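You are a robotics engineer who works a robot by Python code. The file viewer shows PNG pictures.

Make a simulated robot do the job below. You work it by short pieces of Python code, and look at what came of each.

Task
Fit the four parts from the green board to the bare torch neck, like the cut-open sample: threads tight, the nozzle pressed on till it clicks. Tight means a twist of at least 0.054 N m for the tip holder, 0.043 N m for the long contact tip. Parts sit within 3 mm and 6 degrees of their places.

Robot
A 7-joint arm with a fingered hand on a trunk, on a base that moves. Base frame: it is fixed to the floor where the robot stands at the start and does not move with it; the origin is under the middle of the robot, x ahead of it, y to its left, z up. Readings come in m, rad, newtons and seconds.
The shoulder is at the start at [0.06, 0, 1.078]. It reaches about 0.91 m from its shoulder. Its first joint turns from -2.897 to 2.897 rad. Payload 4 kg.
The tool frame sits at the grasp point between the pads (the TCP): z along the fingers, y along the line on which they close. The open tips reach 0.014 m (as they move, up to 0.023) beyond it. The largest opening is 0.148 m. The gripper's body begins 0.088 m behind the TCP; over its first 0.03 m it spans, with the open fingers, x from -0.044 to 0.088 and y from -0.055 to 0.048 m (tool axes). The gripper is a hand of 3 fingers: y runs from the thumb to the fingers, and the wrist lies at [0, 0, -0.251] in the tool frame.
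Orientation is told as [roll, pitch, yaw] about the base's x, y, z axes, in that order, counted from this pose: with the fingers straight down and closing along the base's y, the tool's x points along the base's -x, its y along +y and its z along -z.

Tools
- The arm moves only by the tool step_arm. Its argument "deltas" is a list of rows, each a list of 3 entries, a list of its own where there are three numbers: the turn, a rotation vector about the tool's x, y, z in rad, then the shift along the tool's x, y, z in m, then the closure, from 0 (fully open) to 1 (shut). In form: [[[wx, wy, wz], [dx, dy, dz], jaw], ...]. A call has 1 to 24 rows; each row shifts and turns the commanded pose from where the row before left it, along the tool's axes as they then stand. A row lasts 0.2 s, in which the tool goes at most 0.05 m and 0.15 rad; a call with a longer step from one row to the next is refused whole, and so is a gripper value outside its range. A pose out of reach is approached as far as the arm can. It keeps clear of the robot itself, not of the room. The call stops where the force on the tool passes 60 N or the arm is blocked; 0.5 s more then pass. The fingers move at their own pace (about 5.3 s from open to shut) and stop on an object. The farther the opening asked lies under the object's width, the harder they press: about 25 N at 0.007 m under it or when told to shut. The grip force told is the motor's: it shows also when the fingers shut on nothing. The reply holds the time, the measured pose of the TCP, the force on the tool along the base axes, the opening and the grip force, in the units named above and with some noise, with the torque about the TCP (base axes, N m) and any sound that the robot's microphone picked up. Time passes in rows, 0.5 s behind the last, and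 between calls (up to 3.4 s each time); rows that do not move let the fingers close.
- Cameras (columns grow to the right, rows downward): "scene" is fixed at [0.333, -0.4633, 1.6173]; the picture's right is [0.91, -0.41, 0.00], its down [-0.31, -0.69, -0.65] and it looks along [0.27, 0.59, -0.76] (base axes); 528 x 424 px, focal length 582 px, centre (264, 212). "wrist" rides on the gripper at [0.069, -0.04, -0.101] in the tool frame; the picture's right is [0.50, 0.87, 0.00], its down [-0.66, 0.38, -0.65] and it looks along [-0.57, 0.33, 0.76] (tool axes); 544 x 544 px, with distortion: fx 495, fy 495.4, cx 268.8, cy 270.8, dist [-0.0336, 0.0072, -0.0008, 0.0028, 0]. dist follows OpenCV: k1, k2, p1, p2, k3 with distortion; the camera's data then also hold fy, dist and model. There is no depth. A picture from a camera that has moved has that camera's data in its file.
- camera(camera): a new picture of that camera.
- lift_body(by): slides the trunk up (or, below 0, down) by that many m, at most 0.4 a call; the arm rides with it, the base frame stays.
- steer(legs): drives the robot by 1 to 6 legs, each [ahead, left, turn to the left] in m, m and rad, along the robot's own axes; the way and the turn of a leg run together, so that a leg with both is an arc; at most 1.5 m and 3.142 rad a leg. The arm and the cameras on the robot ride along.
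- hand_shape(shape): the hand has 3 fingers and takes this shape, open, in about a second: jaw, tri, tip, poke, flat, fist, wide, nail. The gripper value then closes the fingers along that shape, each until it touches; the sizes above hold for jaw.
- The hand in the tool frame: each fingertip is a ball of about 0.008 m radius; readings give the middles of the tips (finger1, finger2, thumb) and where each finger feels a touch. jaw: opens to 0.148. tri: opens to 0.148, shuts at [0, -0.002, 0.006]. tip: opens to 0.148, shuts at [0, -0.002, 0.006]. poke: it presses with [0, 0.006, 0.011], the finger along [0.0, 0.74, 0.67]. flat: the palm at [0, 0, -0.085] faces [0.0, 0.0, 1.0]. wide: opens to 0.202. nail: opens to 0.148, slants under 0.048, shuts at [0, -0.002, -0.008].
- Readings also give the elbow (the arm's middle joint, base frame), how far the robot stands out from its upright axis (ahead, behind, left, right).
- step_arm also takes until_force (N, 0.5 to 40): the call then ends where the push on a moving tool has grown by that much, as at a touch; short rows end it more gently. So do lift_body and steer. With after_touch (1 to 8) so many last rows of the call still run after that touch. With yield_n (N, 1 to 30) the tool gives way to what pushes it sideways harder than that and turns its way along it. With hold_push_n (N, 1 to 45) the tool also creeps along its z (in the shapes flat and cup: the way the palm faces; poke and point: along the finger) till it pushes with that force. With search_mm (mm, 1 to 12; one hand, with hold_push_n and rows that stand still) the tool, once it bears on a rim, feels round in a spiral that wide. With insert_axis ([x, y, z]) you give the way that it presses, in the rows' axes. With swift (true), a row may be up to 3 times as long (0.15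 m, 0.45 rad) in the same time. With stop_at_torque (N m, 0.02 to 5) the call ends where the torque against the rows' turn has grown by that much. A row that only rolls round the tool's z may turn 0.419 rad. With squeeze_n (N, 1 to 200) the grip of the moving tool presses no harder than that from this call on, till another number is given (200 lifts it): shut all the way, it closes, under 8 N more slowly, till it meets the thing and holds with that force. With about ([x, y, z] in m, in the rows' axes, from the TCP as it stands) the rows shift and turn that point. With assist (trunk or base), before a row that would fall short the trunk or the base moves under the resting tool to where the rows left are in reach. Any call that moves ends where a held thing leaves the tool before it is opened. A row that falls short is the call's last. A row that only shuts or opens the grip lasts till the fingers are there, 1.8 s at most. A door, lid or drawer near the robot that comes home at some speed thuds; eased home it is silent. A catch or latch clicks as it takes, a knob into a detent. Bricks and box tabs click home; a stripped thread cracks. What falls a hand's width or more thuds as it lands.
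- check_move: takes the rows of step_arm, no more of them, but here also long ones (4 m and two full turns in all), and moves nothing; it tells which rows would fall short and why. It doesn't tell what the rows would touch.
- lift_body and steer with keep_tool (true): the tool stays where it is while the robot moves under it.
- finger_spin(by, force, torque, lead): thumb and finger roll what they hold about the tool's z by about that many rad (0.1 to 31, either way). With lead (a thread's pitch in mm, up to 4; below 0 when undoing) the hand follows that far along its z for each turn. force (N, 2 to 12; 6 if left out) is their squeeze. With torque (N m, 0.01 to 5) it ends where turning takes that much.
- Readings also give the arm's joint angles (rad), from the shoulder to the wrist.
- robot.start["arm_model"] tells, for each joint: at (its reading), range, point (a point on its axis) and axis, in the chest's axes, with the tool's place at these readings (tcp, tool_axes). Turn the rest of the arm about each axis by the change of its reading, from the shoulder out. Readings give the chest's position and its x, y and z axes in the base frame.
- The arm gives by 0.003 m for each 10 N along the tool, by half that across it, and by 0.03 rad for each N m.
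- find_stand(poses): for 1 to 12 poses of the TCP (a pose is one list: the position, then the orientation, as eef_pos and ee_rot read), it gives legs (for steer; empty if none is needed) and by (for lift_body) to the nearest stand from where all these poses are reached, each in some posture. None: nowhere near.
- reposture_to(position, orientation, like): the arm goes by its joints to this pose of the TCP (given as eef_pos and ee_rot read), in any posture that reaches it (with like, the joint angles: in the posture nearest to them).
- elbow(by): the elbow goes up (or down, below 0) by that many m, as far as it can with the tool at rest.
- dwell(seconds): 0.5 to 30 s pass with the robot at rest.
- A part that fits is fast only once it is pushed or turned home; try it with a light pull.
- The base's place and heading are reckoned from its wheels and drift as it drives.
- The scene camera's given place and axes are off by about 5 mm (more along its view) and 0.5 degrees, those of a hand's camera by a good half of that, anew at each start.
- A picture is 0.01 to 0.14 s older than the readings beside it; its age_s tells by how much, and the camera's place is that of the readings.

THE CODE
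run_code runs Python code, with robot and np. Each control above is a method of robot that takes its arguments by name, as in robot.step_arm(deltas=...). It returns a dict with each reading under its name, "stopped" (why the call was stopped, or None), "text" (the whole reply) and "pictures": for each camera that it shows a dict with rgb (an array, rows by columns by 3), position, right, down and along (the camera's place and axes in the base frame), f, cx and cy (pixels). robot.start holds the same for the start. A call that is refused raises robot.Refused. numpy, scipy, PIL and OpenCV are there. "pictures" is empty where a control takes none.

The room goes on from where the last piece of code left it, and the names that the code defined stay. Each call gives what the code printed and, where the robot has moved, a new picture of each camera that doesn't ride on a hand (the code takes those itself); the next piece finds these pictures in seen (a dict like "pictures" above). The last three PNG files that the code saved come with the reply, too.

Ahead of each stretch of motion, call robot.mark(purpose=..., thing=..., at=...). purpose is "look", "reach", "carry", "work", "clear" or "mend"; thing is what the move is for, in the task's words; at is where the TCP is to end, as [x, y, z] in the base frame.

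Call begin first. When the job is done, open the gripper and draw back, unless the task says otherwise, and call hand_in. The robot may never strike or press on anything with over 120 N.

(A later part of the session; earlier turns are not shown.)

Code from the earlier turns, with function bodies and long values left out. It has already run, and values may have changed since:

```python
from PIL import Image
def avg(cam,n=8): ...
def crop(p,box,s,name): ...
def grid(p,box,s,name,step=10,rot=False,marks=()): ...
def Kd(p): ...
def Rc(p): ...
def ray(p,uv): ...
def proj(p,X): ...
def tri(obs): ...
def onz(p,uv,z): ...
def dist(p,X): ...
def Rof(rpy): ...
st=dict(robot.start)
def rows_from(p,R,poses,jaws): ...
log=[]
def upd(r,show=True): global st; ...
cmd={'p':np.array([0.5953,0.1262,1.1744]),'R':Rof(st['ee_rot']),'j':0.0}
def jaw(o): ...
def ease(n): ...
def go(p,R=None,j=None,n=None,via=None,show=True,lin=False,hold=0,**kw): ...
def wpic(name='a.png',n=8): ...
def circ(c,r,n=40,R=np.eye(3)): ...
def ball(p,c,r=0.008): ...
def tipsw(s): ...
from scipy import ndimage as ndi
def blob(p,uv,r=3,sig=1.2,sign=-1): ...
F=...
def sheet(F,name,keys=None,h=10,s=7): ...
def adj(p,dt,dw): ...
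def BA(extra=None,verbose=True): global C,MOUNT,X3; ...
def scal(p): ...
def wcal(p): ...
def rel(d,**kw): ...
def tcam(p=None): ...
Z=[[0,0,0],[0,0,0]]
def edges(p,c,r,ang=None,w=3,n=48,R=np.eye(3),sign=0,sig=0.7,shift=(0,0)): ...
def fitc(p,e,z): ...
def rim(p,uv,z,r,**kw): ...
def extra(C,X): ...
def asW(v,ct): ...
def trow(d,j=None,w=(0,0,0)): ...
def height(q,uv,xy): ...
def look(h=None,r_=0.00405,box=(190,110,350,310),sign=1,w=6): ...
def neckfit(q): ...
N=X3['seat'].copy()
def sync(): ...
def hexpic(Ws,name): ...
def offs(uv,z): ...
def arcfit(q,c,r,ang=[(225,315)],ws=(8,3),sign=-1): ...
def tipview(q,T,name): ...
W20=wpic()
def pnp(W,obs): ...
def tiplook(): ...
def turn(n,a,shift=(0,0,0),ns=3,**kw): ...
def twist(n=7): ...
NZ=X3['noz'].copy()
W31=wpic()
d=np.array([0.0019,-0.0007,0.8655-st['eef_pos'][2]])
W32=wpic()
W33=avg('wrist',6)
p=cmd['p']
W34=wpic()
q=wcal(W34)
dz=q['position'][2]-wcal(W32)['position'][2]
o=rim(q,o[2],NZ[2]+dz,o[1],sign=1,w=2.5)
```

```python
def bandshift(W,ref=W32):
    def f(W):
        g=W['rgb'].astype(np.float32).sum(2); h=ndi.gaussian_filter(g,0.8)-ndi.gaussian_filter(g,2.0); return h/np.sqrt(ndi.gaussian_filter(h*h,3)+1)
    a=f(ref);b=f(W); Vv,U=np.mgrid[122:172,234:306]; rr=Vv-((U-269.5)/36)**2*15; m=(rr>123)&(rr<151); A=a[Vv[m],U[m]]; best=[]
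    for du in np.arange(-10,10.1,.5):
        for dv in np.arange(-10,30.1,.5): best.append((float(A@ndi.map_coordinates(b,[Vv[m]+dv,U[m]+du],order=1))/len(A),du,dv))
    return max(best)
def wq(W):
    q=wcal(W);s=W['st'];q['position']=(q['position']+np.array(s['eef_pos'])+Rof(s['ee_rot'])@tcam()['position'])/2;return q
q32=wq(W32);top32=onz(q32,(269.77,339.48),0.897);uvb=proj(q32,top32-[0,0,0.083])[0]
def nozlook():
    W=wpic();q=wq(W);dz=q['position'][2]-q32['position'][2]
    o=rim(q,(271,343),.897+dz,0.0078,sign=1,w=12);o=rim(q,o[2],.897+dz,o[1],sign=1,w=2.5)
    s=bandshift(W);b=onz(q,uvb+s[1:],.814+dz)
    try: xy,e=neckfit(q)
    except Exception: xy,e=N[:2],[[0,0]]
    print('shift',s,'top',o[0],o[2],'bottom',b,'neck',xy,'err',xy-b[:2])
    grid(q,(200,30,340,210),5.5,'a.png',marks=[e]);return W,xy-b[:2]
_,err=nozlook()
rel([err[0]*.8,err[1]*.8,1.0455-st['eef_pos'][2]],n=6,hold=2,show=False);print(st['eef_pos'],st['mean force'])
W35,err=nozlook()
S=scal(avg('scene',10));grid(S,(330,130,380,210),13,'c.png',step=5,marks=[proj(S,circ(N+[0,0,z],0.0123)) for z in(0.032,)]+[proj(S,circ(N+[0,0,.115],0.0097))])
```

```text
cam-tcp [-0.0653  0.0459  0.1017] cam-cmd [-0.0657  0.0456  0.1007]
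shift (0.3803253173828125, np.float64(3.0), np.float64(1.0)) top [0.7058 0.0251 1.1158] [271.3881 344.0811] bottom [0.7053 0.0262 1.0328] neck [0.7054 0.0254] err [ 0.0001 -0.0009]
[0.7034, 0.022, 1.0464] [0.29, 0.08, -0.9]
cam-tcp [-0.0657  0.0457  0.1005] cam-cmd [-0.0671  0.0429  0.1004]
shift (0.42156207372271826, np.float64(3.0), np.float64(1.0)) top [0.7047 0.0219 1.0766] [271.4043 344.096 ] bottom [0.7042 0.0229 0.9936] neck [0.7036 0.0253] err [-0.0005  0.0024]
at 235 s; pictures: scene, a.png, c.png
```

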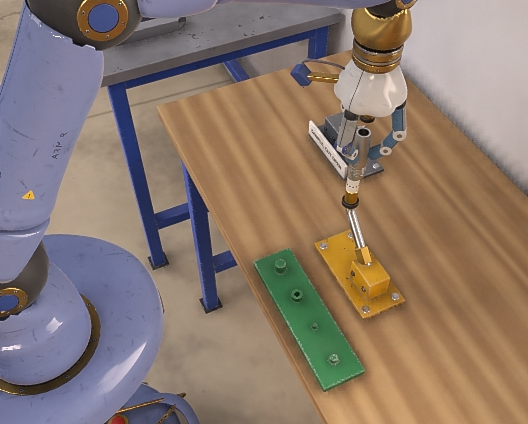

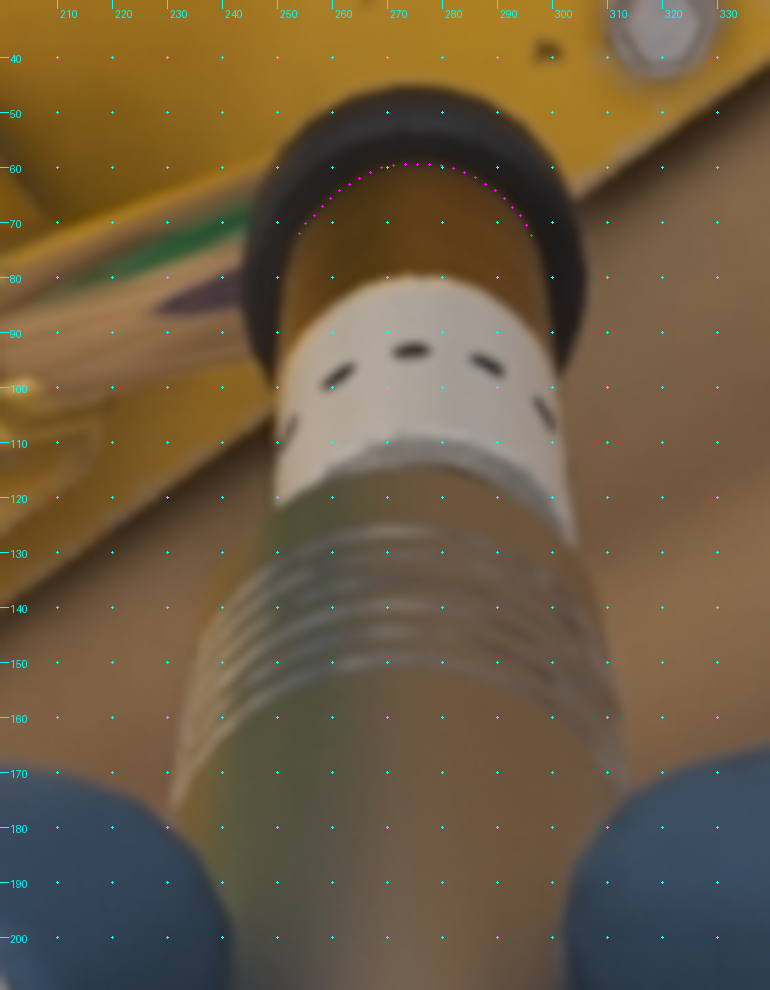

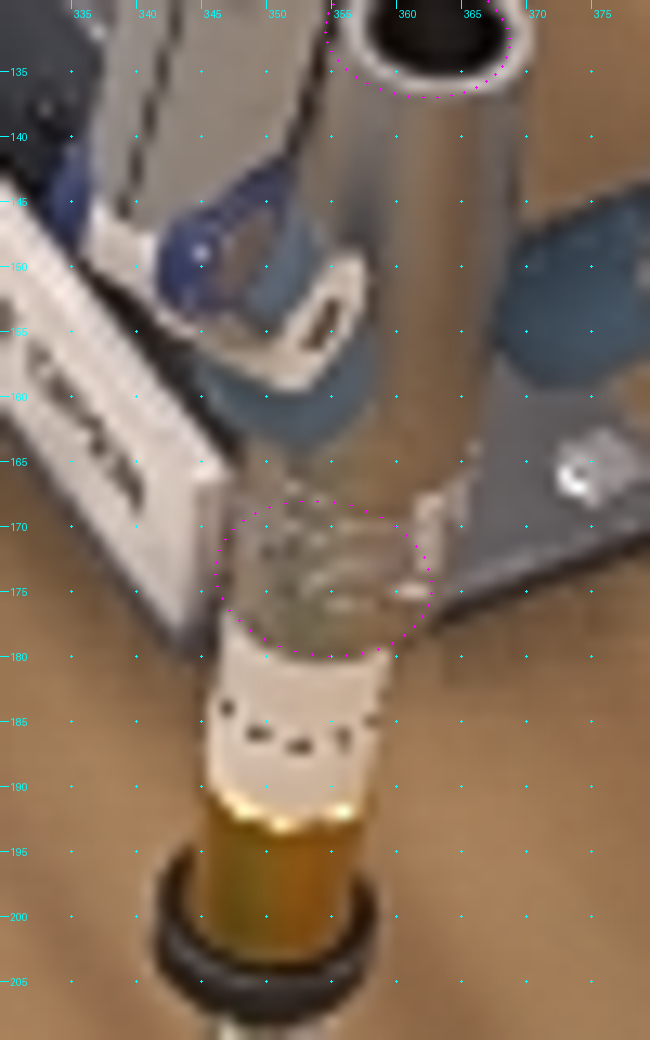

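```python
rel([-0.0006,0.0016,-0.004],n=3,hold=1,show=False);print(st['eef_pos'],st['contact_force'])
W36,err=nozlook()
```

```text
[0.7035, 0.0254, 1.0446] [-0.7, 0.1, 0.1]
cam-tcp [-0.0658  0.0464  0.1   ] cam-cmd [-0.0665  0.0454  0.1021]
shift (0.3982770102364676, np.float64(2.0), np.float64(1.0)) top [0.7047 0.0258 1.0746] [271.3874 344.0982] bottom [0.704  0.0266 0.9916] neck [0.7042 0.0259] err [ 0.0002 -0.0007]
at 235 s; pictures: scene, a.png
```

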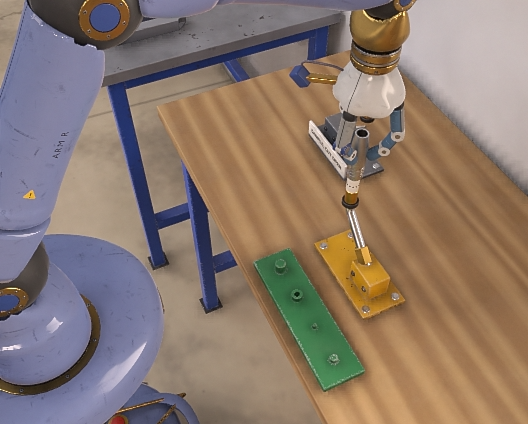

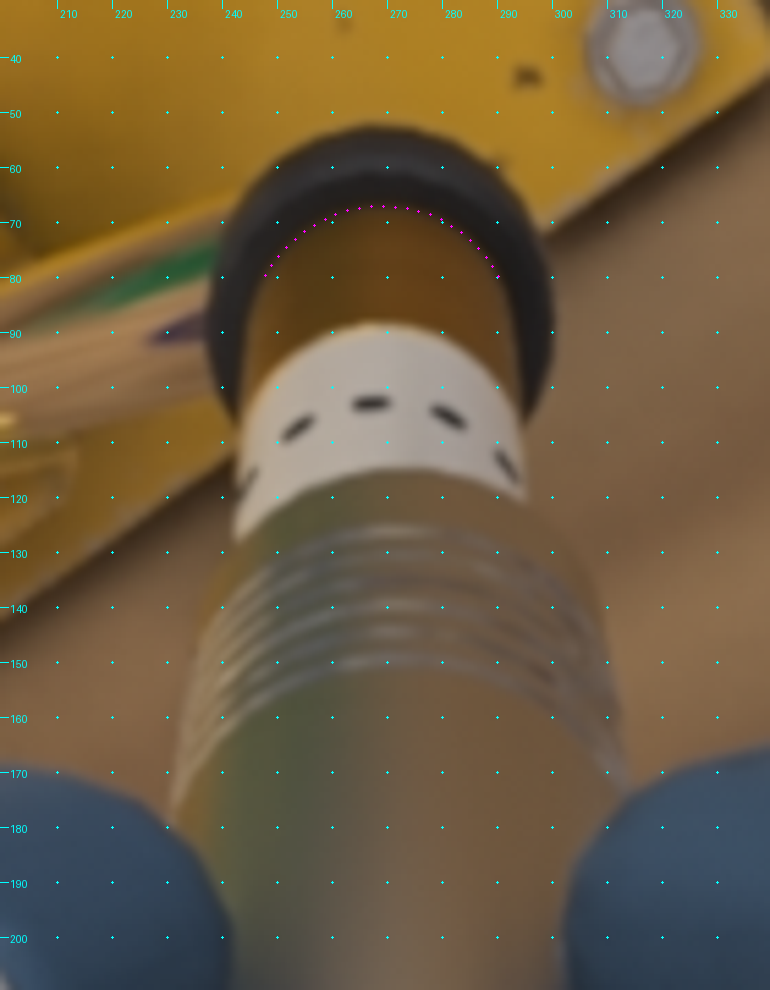

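```python
rows=[trow([0,0,-0.0015])]*6+[trow([0,0,-0.003])]*6+[trow([0,0,-0.0022])]*12
r=upd(robot.step_arm(deltas=rows,until_force=4));sync()
W37,err=nozlook()
```

```text
time_s: 239.9
eef_pos: [0.704, 0.0261, 1.0031]
ee_rot: [0.0, 0.001, -1.133]
contact_force: [-0.6, -1.4, 1.4]
wrist_torque: [-0.05, 0.02, -0.03]
opening: 0.0195
grasp_force: 8.0
shape: tip
fingertips: [[0.0159, 0.0089, 0.005], [-0.0156, 0.0086, 0.0063], [0.0003, -0.0167, 0.0064]]
touch: [[0.0126, 0.0057, 0.0049], [-0.0102, 0.0071, 0.0062], [-0.0019, -0.0113, 0.0056]]
joint angles: [-0.042, 0.468, 0.017, 1.552, -0.009, 1.121, -0.377]
elbow: [0.3982, 0.0066, 1.3624]
joints allow a turn about the tool's z of: [4.189, -3.316]
trunk travel left (down, up): [-0.513, 0.077]
robot x, y, heading: [0.151, -0.0047, 0.002]
stands out: [0.606, 0.288, 0.309, 0.262]
chest position: [0.1529, -0.0023, 1.0773]
chest axes: [[1.0, 0.0007, 0.0], [-0.0007, 1.0, 0.0], [0.0, 0.0, 1.0]]
stopped in row 20: the force on the tool changed by as much as was asked; the commanded pose now lies on the row's line, as far along as the tool got
cam-tcp [-0.0649  0.0464  0.1021] cam-cmd [-0.0649  0.0464  0.1021]
shift (0.34839166913713726, np.float64(-1.0), np.float64(-6.0)) top [0.706  0.0278 1.034 ] [277.4151 341.7763] bottom [0.7026 0.0279 0.951 ] neck [0.7078 0.0237] err [ 0.0052 -0.0042]
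at 240 s; pictures: scene, a.png
```

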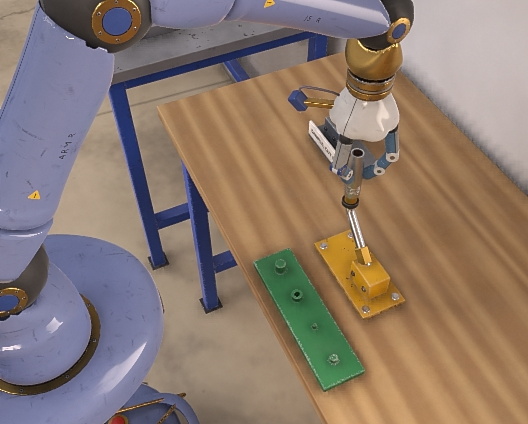

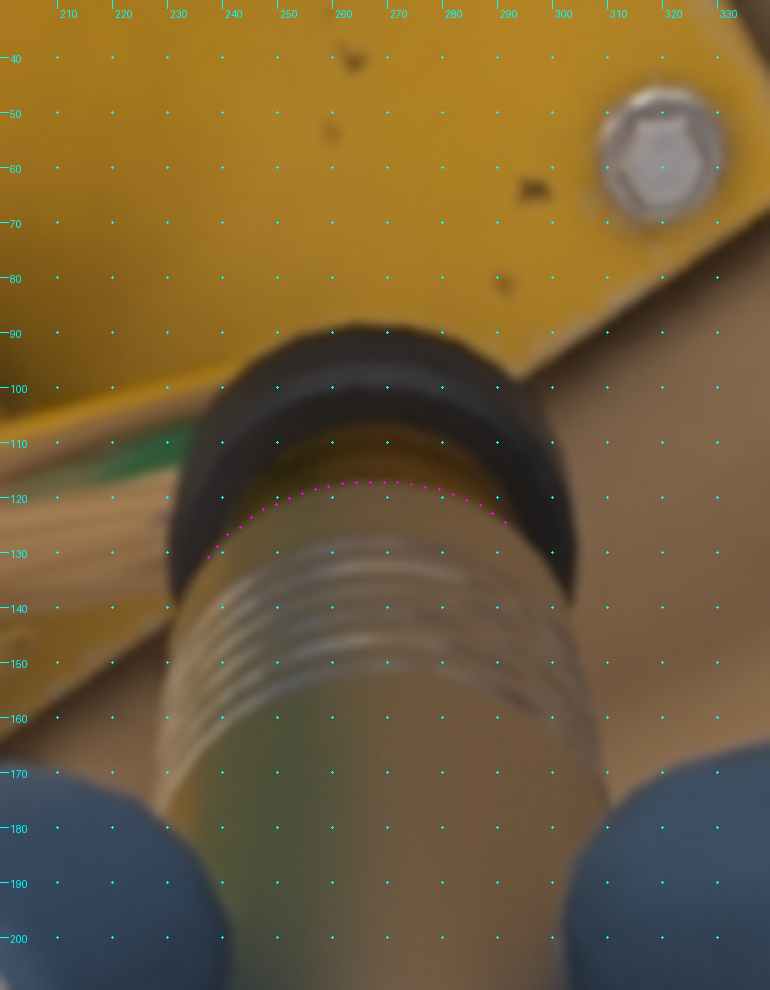

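```python
robot.mark(purpose='work',thing='nozzle',at=[0.7035,0.025,0.988])
rows=[trow([-0.0005,-0.0008,0]),Z+[1.0],Z+[1.0]]+[trow([0,0,-0.0012])]*19
r=upd(robot.step_arm(deltas=rows,until_force=22,squeeze_n=22));sync()
def nozlook2():
    W=wpic();q=wq(W)
    grid(q,(190,70,350,400),3.2,'a.png');return W
W38=nozlook2()
S=scal(avg('scene',10));grid(S,(330,140,380,220),13,'c.png',step=5)
```

```text
time_s: 244.6
eef_pos: [0.7027, 0.0255, 0.9874]
ee_rot: [0.006, 0.0, -1.133]
contact_force: [-0.5, -0.7, 11.4]
wrist_torque: [-0.02, -0.03, 0.03]
opening: 0.0202
grasp_force: 21.8
shape: tip
fingertips: [[0.0151, 0.0091, 0.006], [-0.015, 0.0086, 0.0052], [0.0, -0.0162, 0.0062]]
touch: [[0.0116, 0.0048, 0.0046], [-0.011, 0.007, 0.005], [-0.0003, -0.0113, 0.0045]]
joint angles: [-0.04, 0.483, 0.017, 1.583, -0.009, 1.072, -0.379]
elbow: [0.4023, 0.0068, 1.3589]
joints allow a turn about the tool's z of: [4.189, -3.316]
trunk travel left (down, up): [-0.513, 0.077]
robot x, y, heading: [0.151, -0.0047, 0.002]
stands out: [0.605, 0.288, 0.309, 0.262]
chest position: [0.1515, -0.002, 1.0779]
chest axes: [[1.0, 0.0007, 0.0006], [-0.0007, 1.0, 0.0], [-0.0006, 0.0, 1.0]]
heard: snap
cam-tcp [-0.0662  0.0453  0.1   ] cam-cmd [-0.0662  0.0453  0.1   ]
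at 245 s; pictures: scene, a.png, c.png
```

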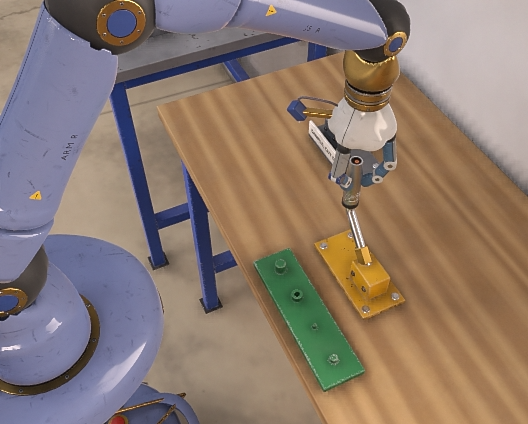

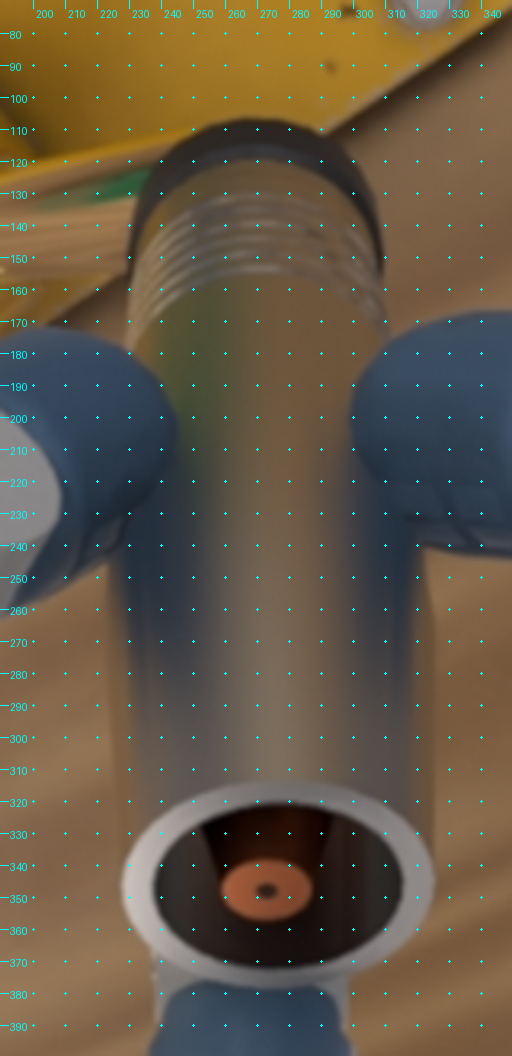

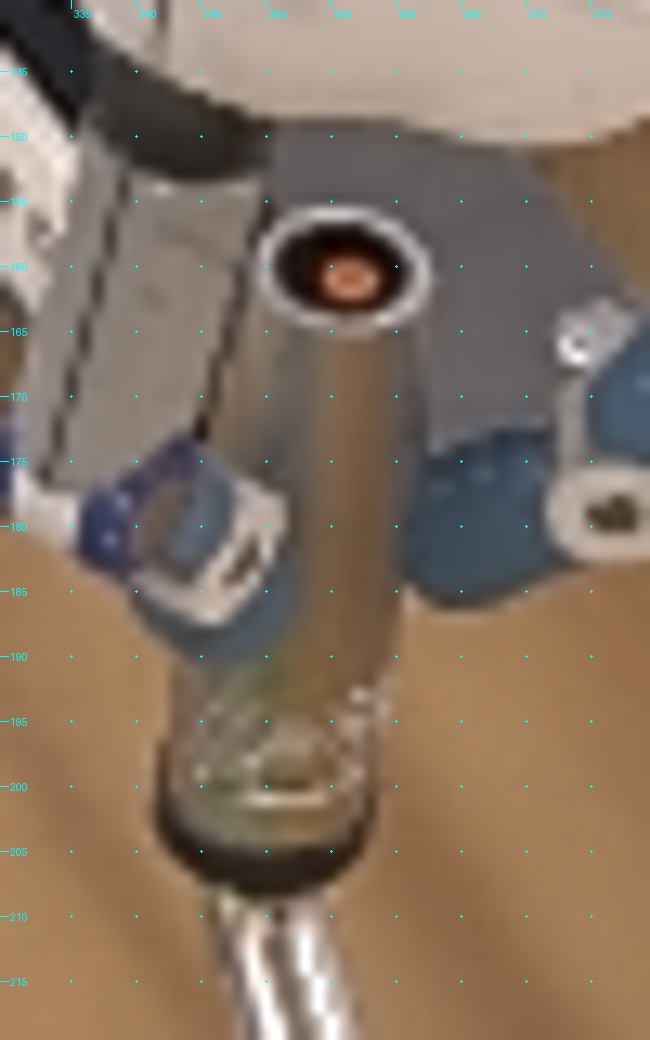

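```python
rows=[trow([0,0,0.0018])]*3+[trow([0,0,0.0009])]*4+[Z+[1.0]]*3
r=upd(robot.step_arm(deltas=rows,until_force=15));sync()
W39=nozlook2()
```

```text
time_s: 246.7
eef_pos: [0.703, 0.0257, 0.9876]
ee_rot: [0.002, 0.001, -1.132]
contact_force: [1.4, -0.9, -4.3]
mean force: [1.45, -1.77, -4.77]
wrist_torque: [-0.02, -0.02, 0.02]
opening: 0.0193
grasp_force: 22.2
shape: tip
fingertips: [[0.0151, 0.0091, 0.006], [-0.0155, 0.0075, 0.0058], [0.0, -0.0162, 0.0062]]
touch: [[0.0105, 0.0066, 0.0053], [-0.0104, 0.0055, 0.006], [0.0, -0.0108, 0.0052]]
joint angles: [-0.04, 0.48, 0.017, 1.58, -0.009, 1.08, -0.379]
elbow: [0.3993, 0.0061, 1.3585]
joints allow a turn about the tool's z of: [4.189, -3.316]
trunk travel left (down, up): [-0.513, 0.077]
robot x, y, heading: [0.151, -0.0047, 0.002]
stands out: [0.605, 0.288, 0.309, 0.262]
chest position: [0.153, -0.0009, 1.0777]
chest axes: [[1.0, 0.0006, -0.0005], [-0.0006, 1.0, 0.0001], [0.0005, -0.0001, 1.0]]
cam-tcp [-0.0649  0.0446  0.1024] cam-cmd [-0.0649  0.0446  0.1024]
at 247 s; pictures: scene, a.png
```

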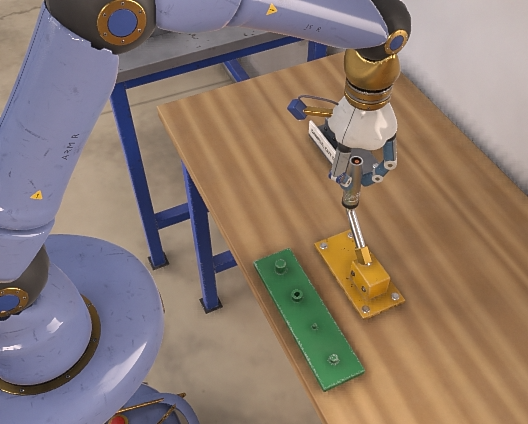

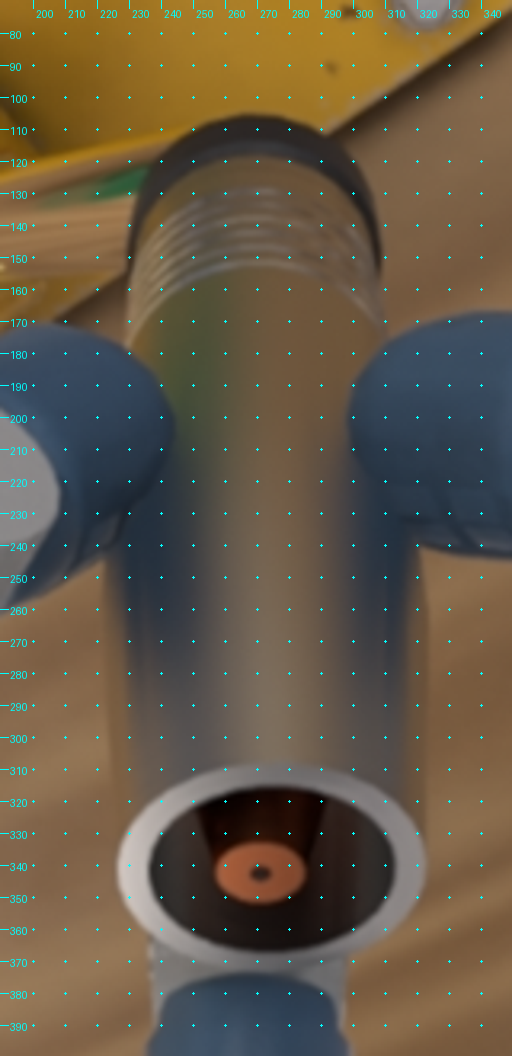

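```python
robot.mark(purpose='clear',thing='nozzle',at=[0.61,0.026,1.12])
cmd['j']=jaw(0.06)
upd(robot.step_arm(deltas=[Z+[cmd['j']]]),False); print(st['fingertips'],st.get('touch'),st['opening'],st['eef_pos'],st.get('heard'))
assert not st.get('touch')
sync();p=cmd['p']
go([0.61,0.026,1.12],n=11,via=[p+[0,0,0.06],p+[0,0,0.125]])
W40=wpic('b.png');q=wq(W40)
u,v=proj(q,N+[0,0,.02])[0].astype(int)
grid(q,(u-60,v-90,u+60,v+90),5,'a.png',marks=[proj(q,circ(N+[0,0,.060],0.0098))])
S=scal(avg('scene',10));grid(S,(320,60,400,225),6.5,'c.png',marks=[proj(S,circ(N+[0,0,.060],0.0098,12))])
print([(r['time_s'],r['heard']) for r in log if r.get('heard')])
```

```text
[[0.0326, 0.0191, 0.0063], [-0.0321, 0.0188, 0.0054], [0.0001, -0.0364, 0.0059]] None 0.0584 [0.7033, 0.0257, 0.9872] None
time_s: 251.9
eef_pos: [0.6092, 0.0261, 1.1222]
ee_rot: [0.002, 0.001, -1.132]
contact_force: [-0.5, 0.2, 0.2]
wrist_torque: [0.03, -0.01, 0.01]
opening: 0.0583
grasp_force: 0.1
shape: tip
fingertips: [[0.0326, 0.0191, 0.0063], [-0.0338, 0.0198, 0.0064], [0.0001, -0.0364, 0.0059]]
joint angles: [-0.042, 0.11, 0.026, 1.682, -0.002, 1.347, -0.368]
elbow: [0.2881, 0.0058, 1.4098]
joints allow a turn about the tool's z of: [3.316, -2.618]
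trunk travel left (down, up): [-0.513, 0.077]
robot x, y, heading: [0.151, -0.0047, 0.002]
stands out: [0.522, 0.288, 0.309, 0.262]
chest position: [0.1526, -0.0008, 1.0777]
chest axes: [[1.0, 0.0007, -0.0001], [-0.0007, 1.0, -0.0001], [0.0001, 0.0001, 1.0]]
cam-tcp [-0.0667  0.0459  0.1009] cam-cmd [-0.0675  0.046   0.1031]
[(244.6, 'snap')]
at 252 s; pictures: scene, b.png, a.png, c.png
```

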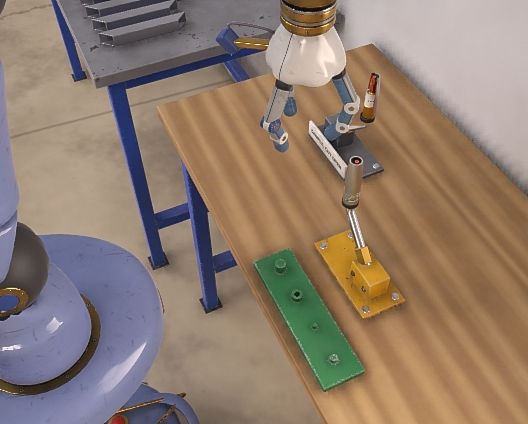

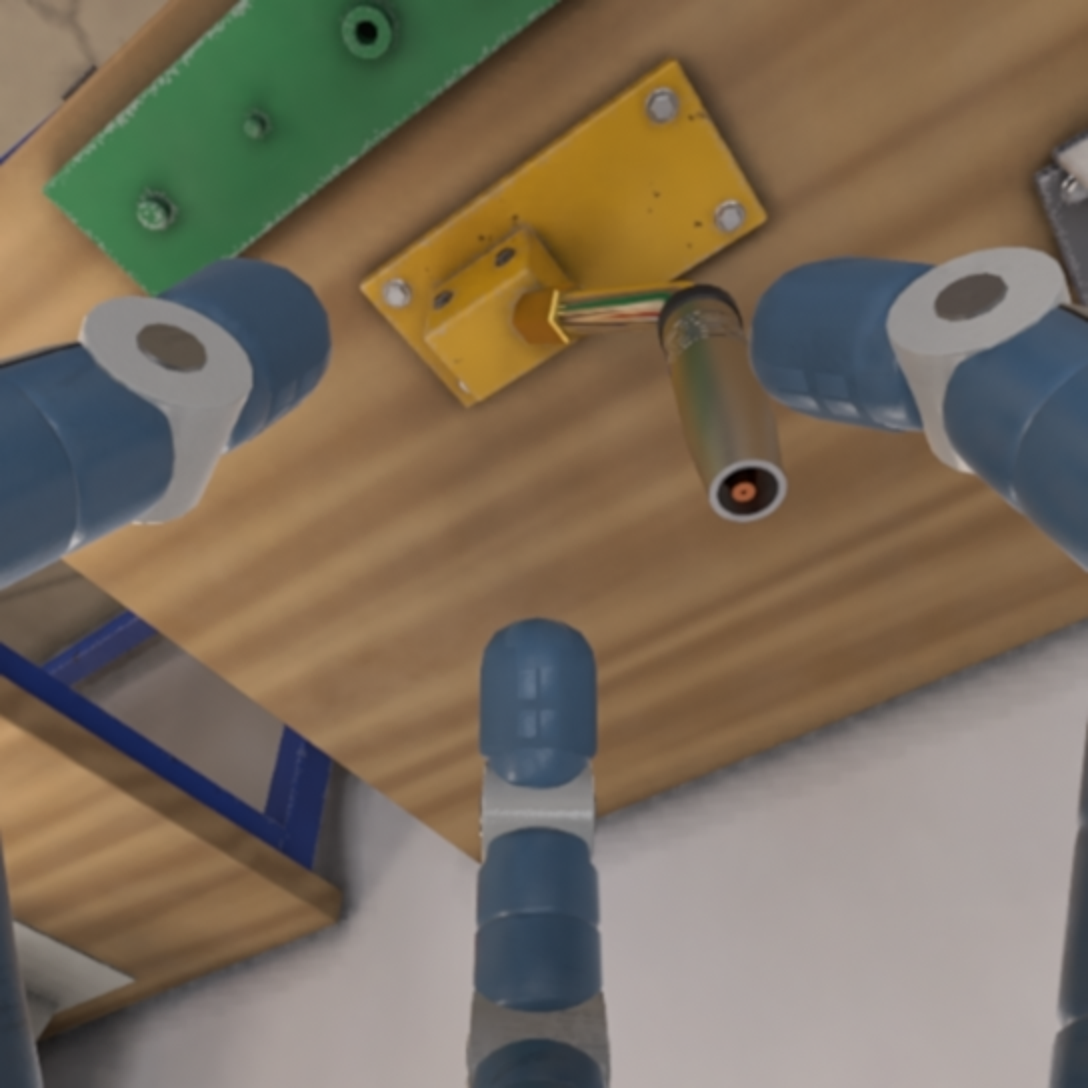

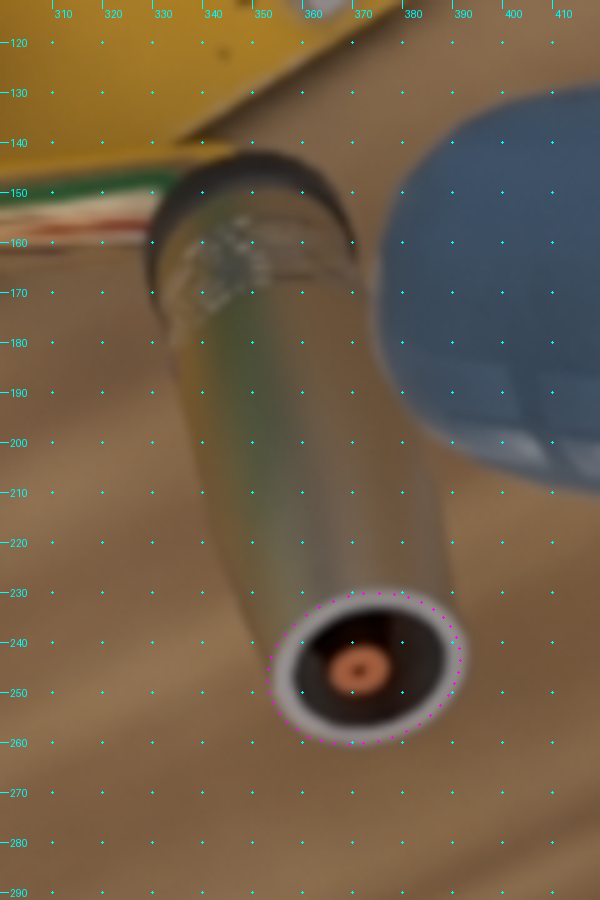

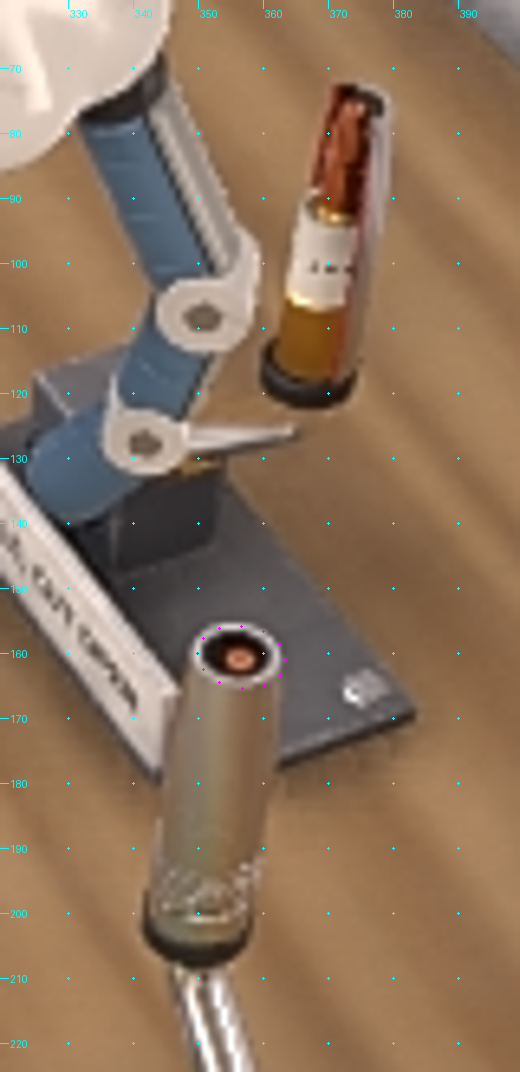

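Request:
hand_in()

```text
Handed in.
```

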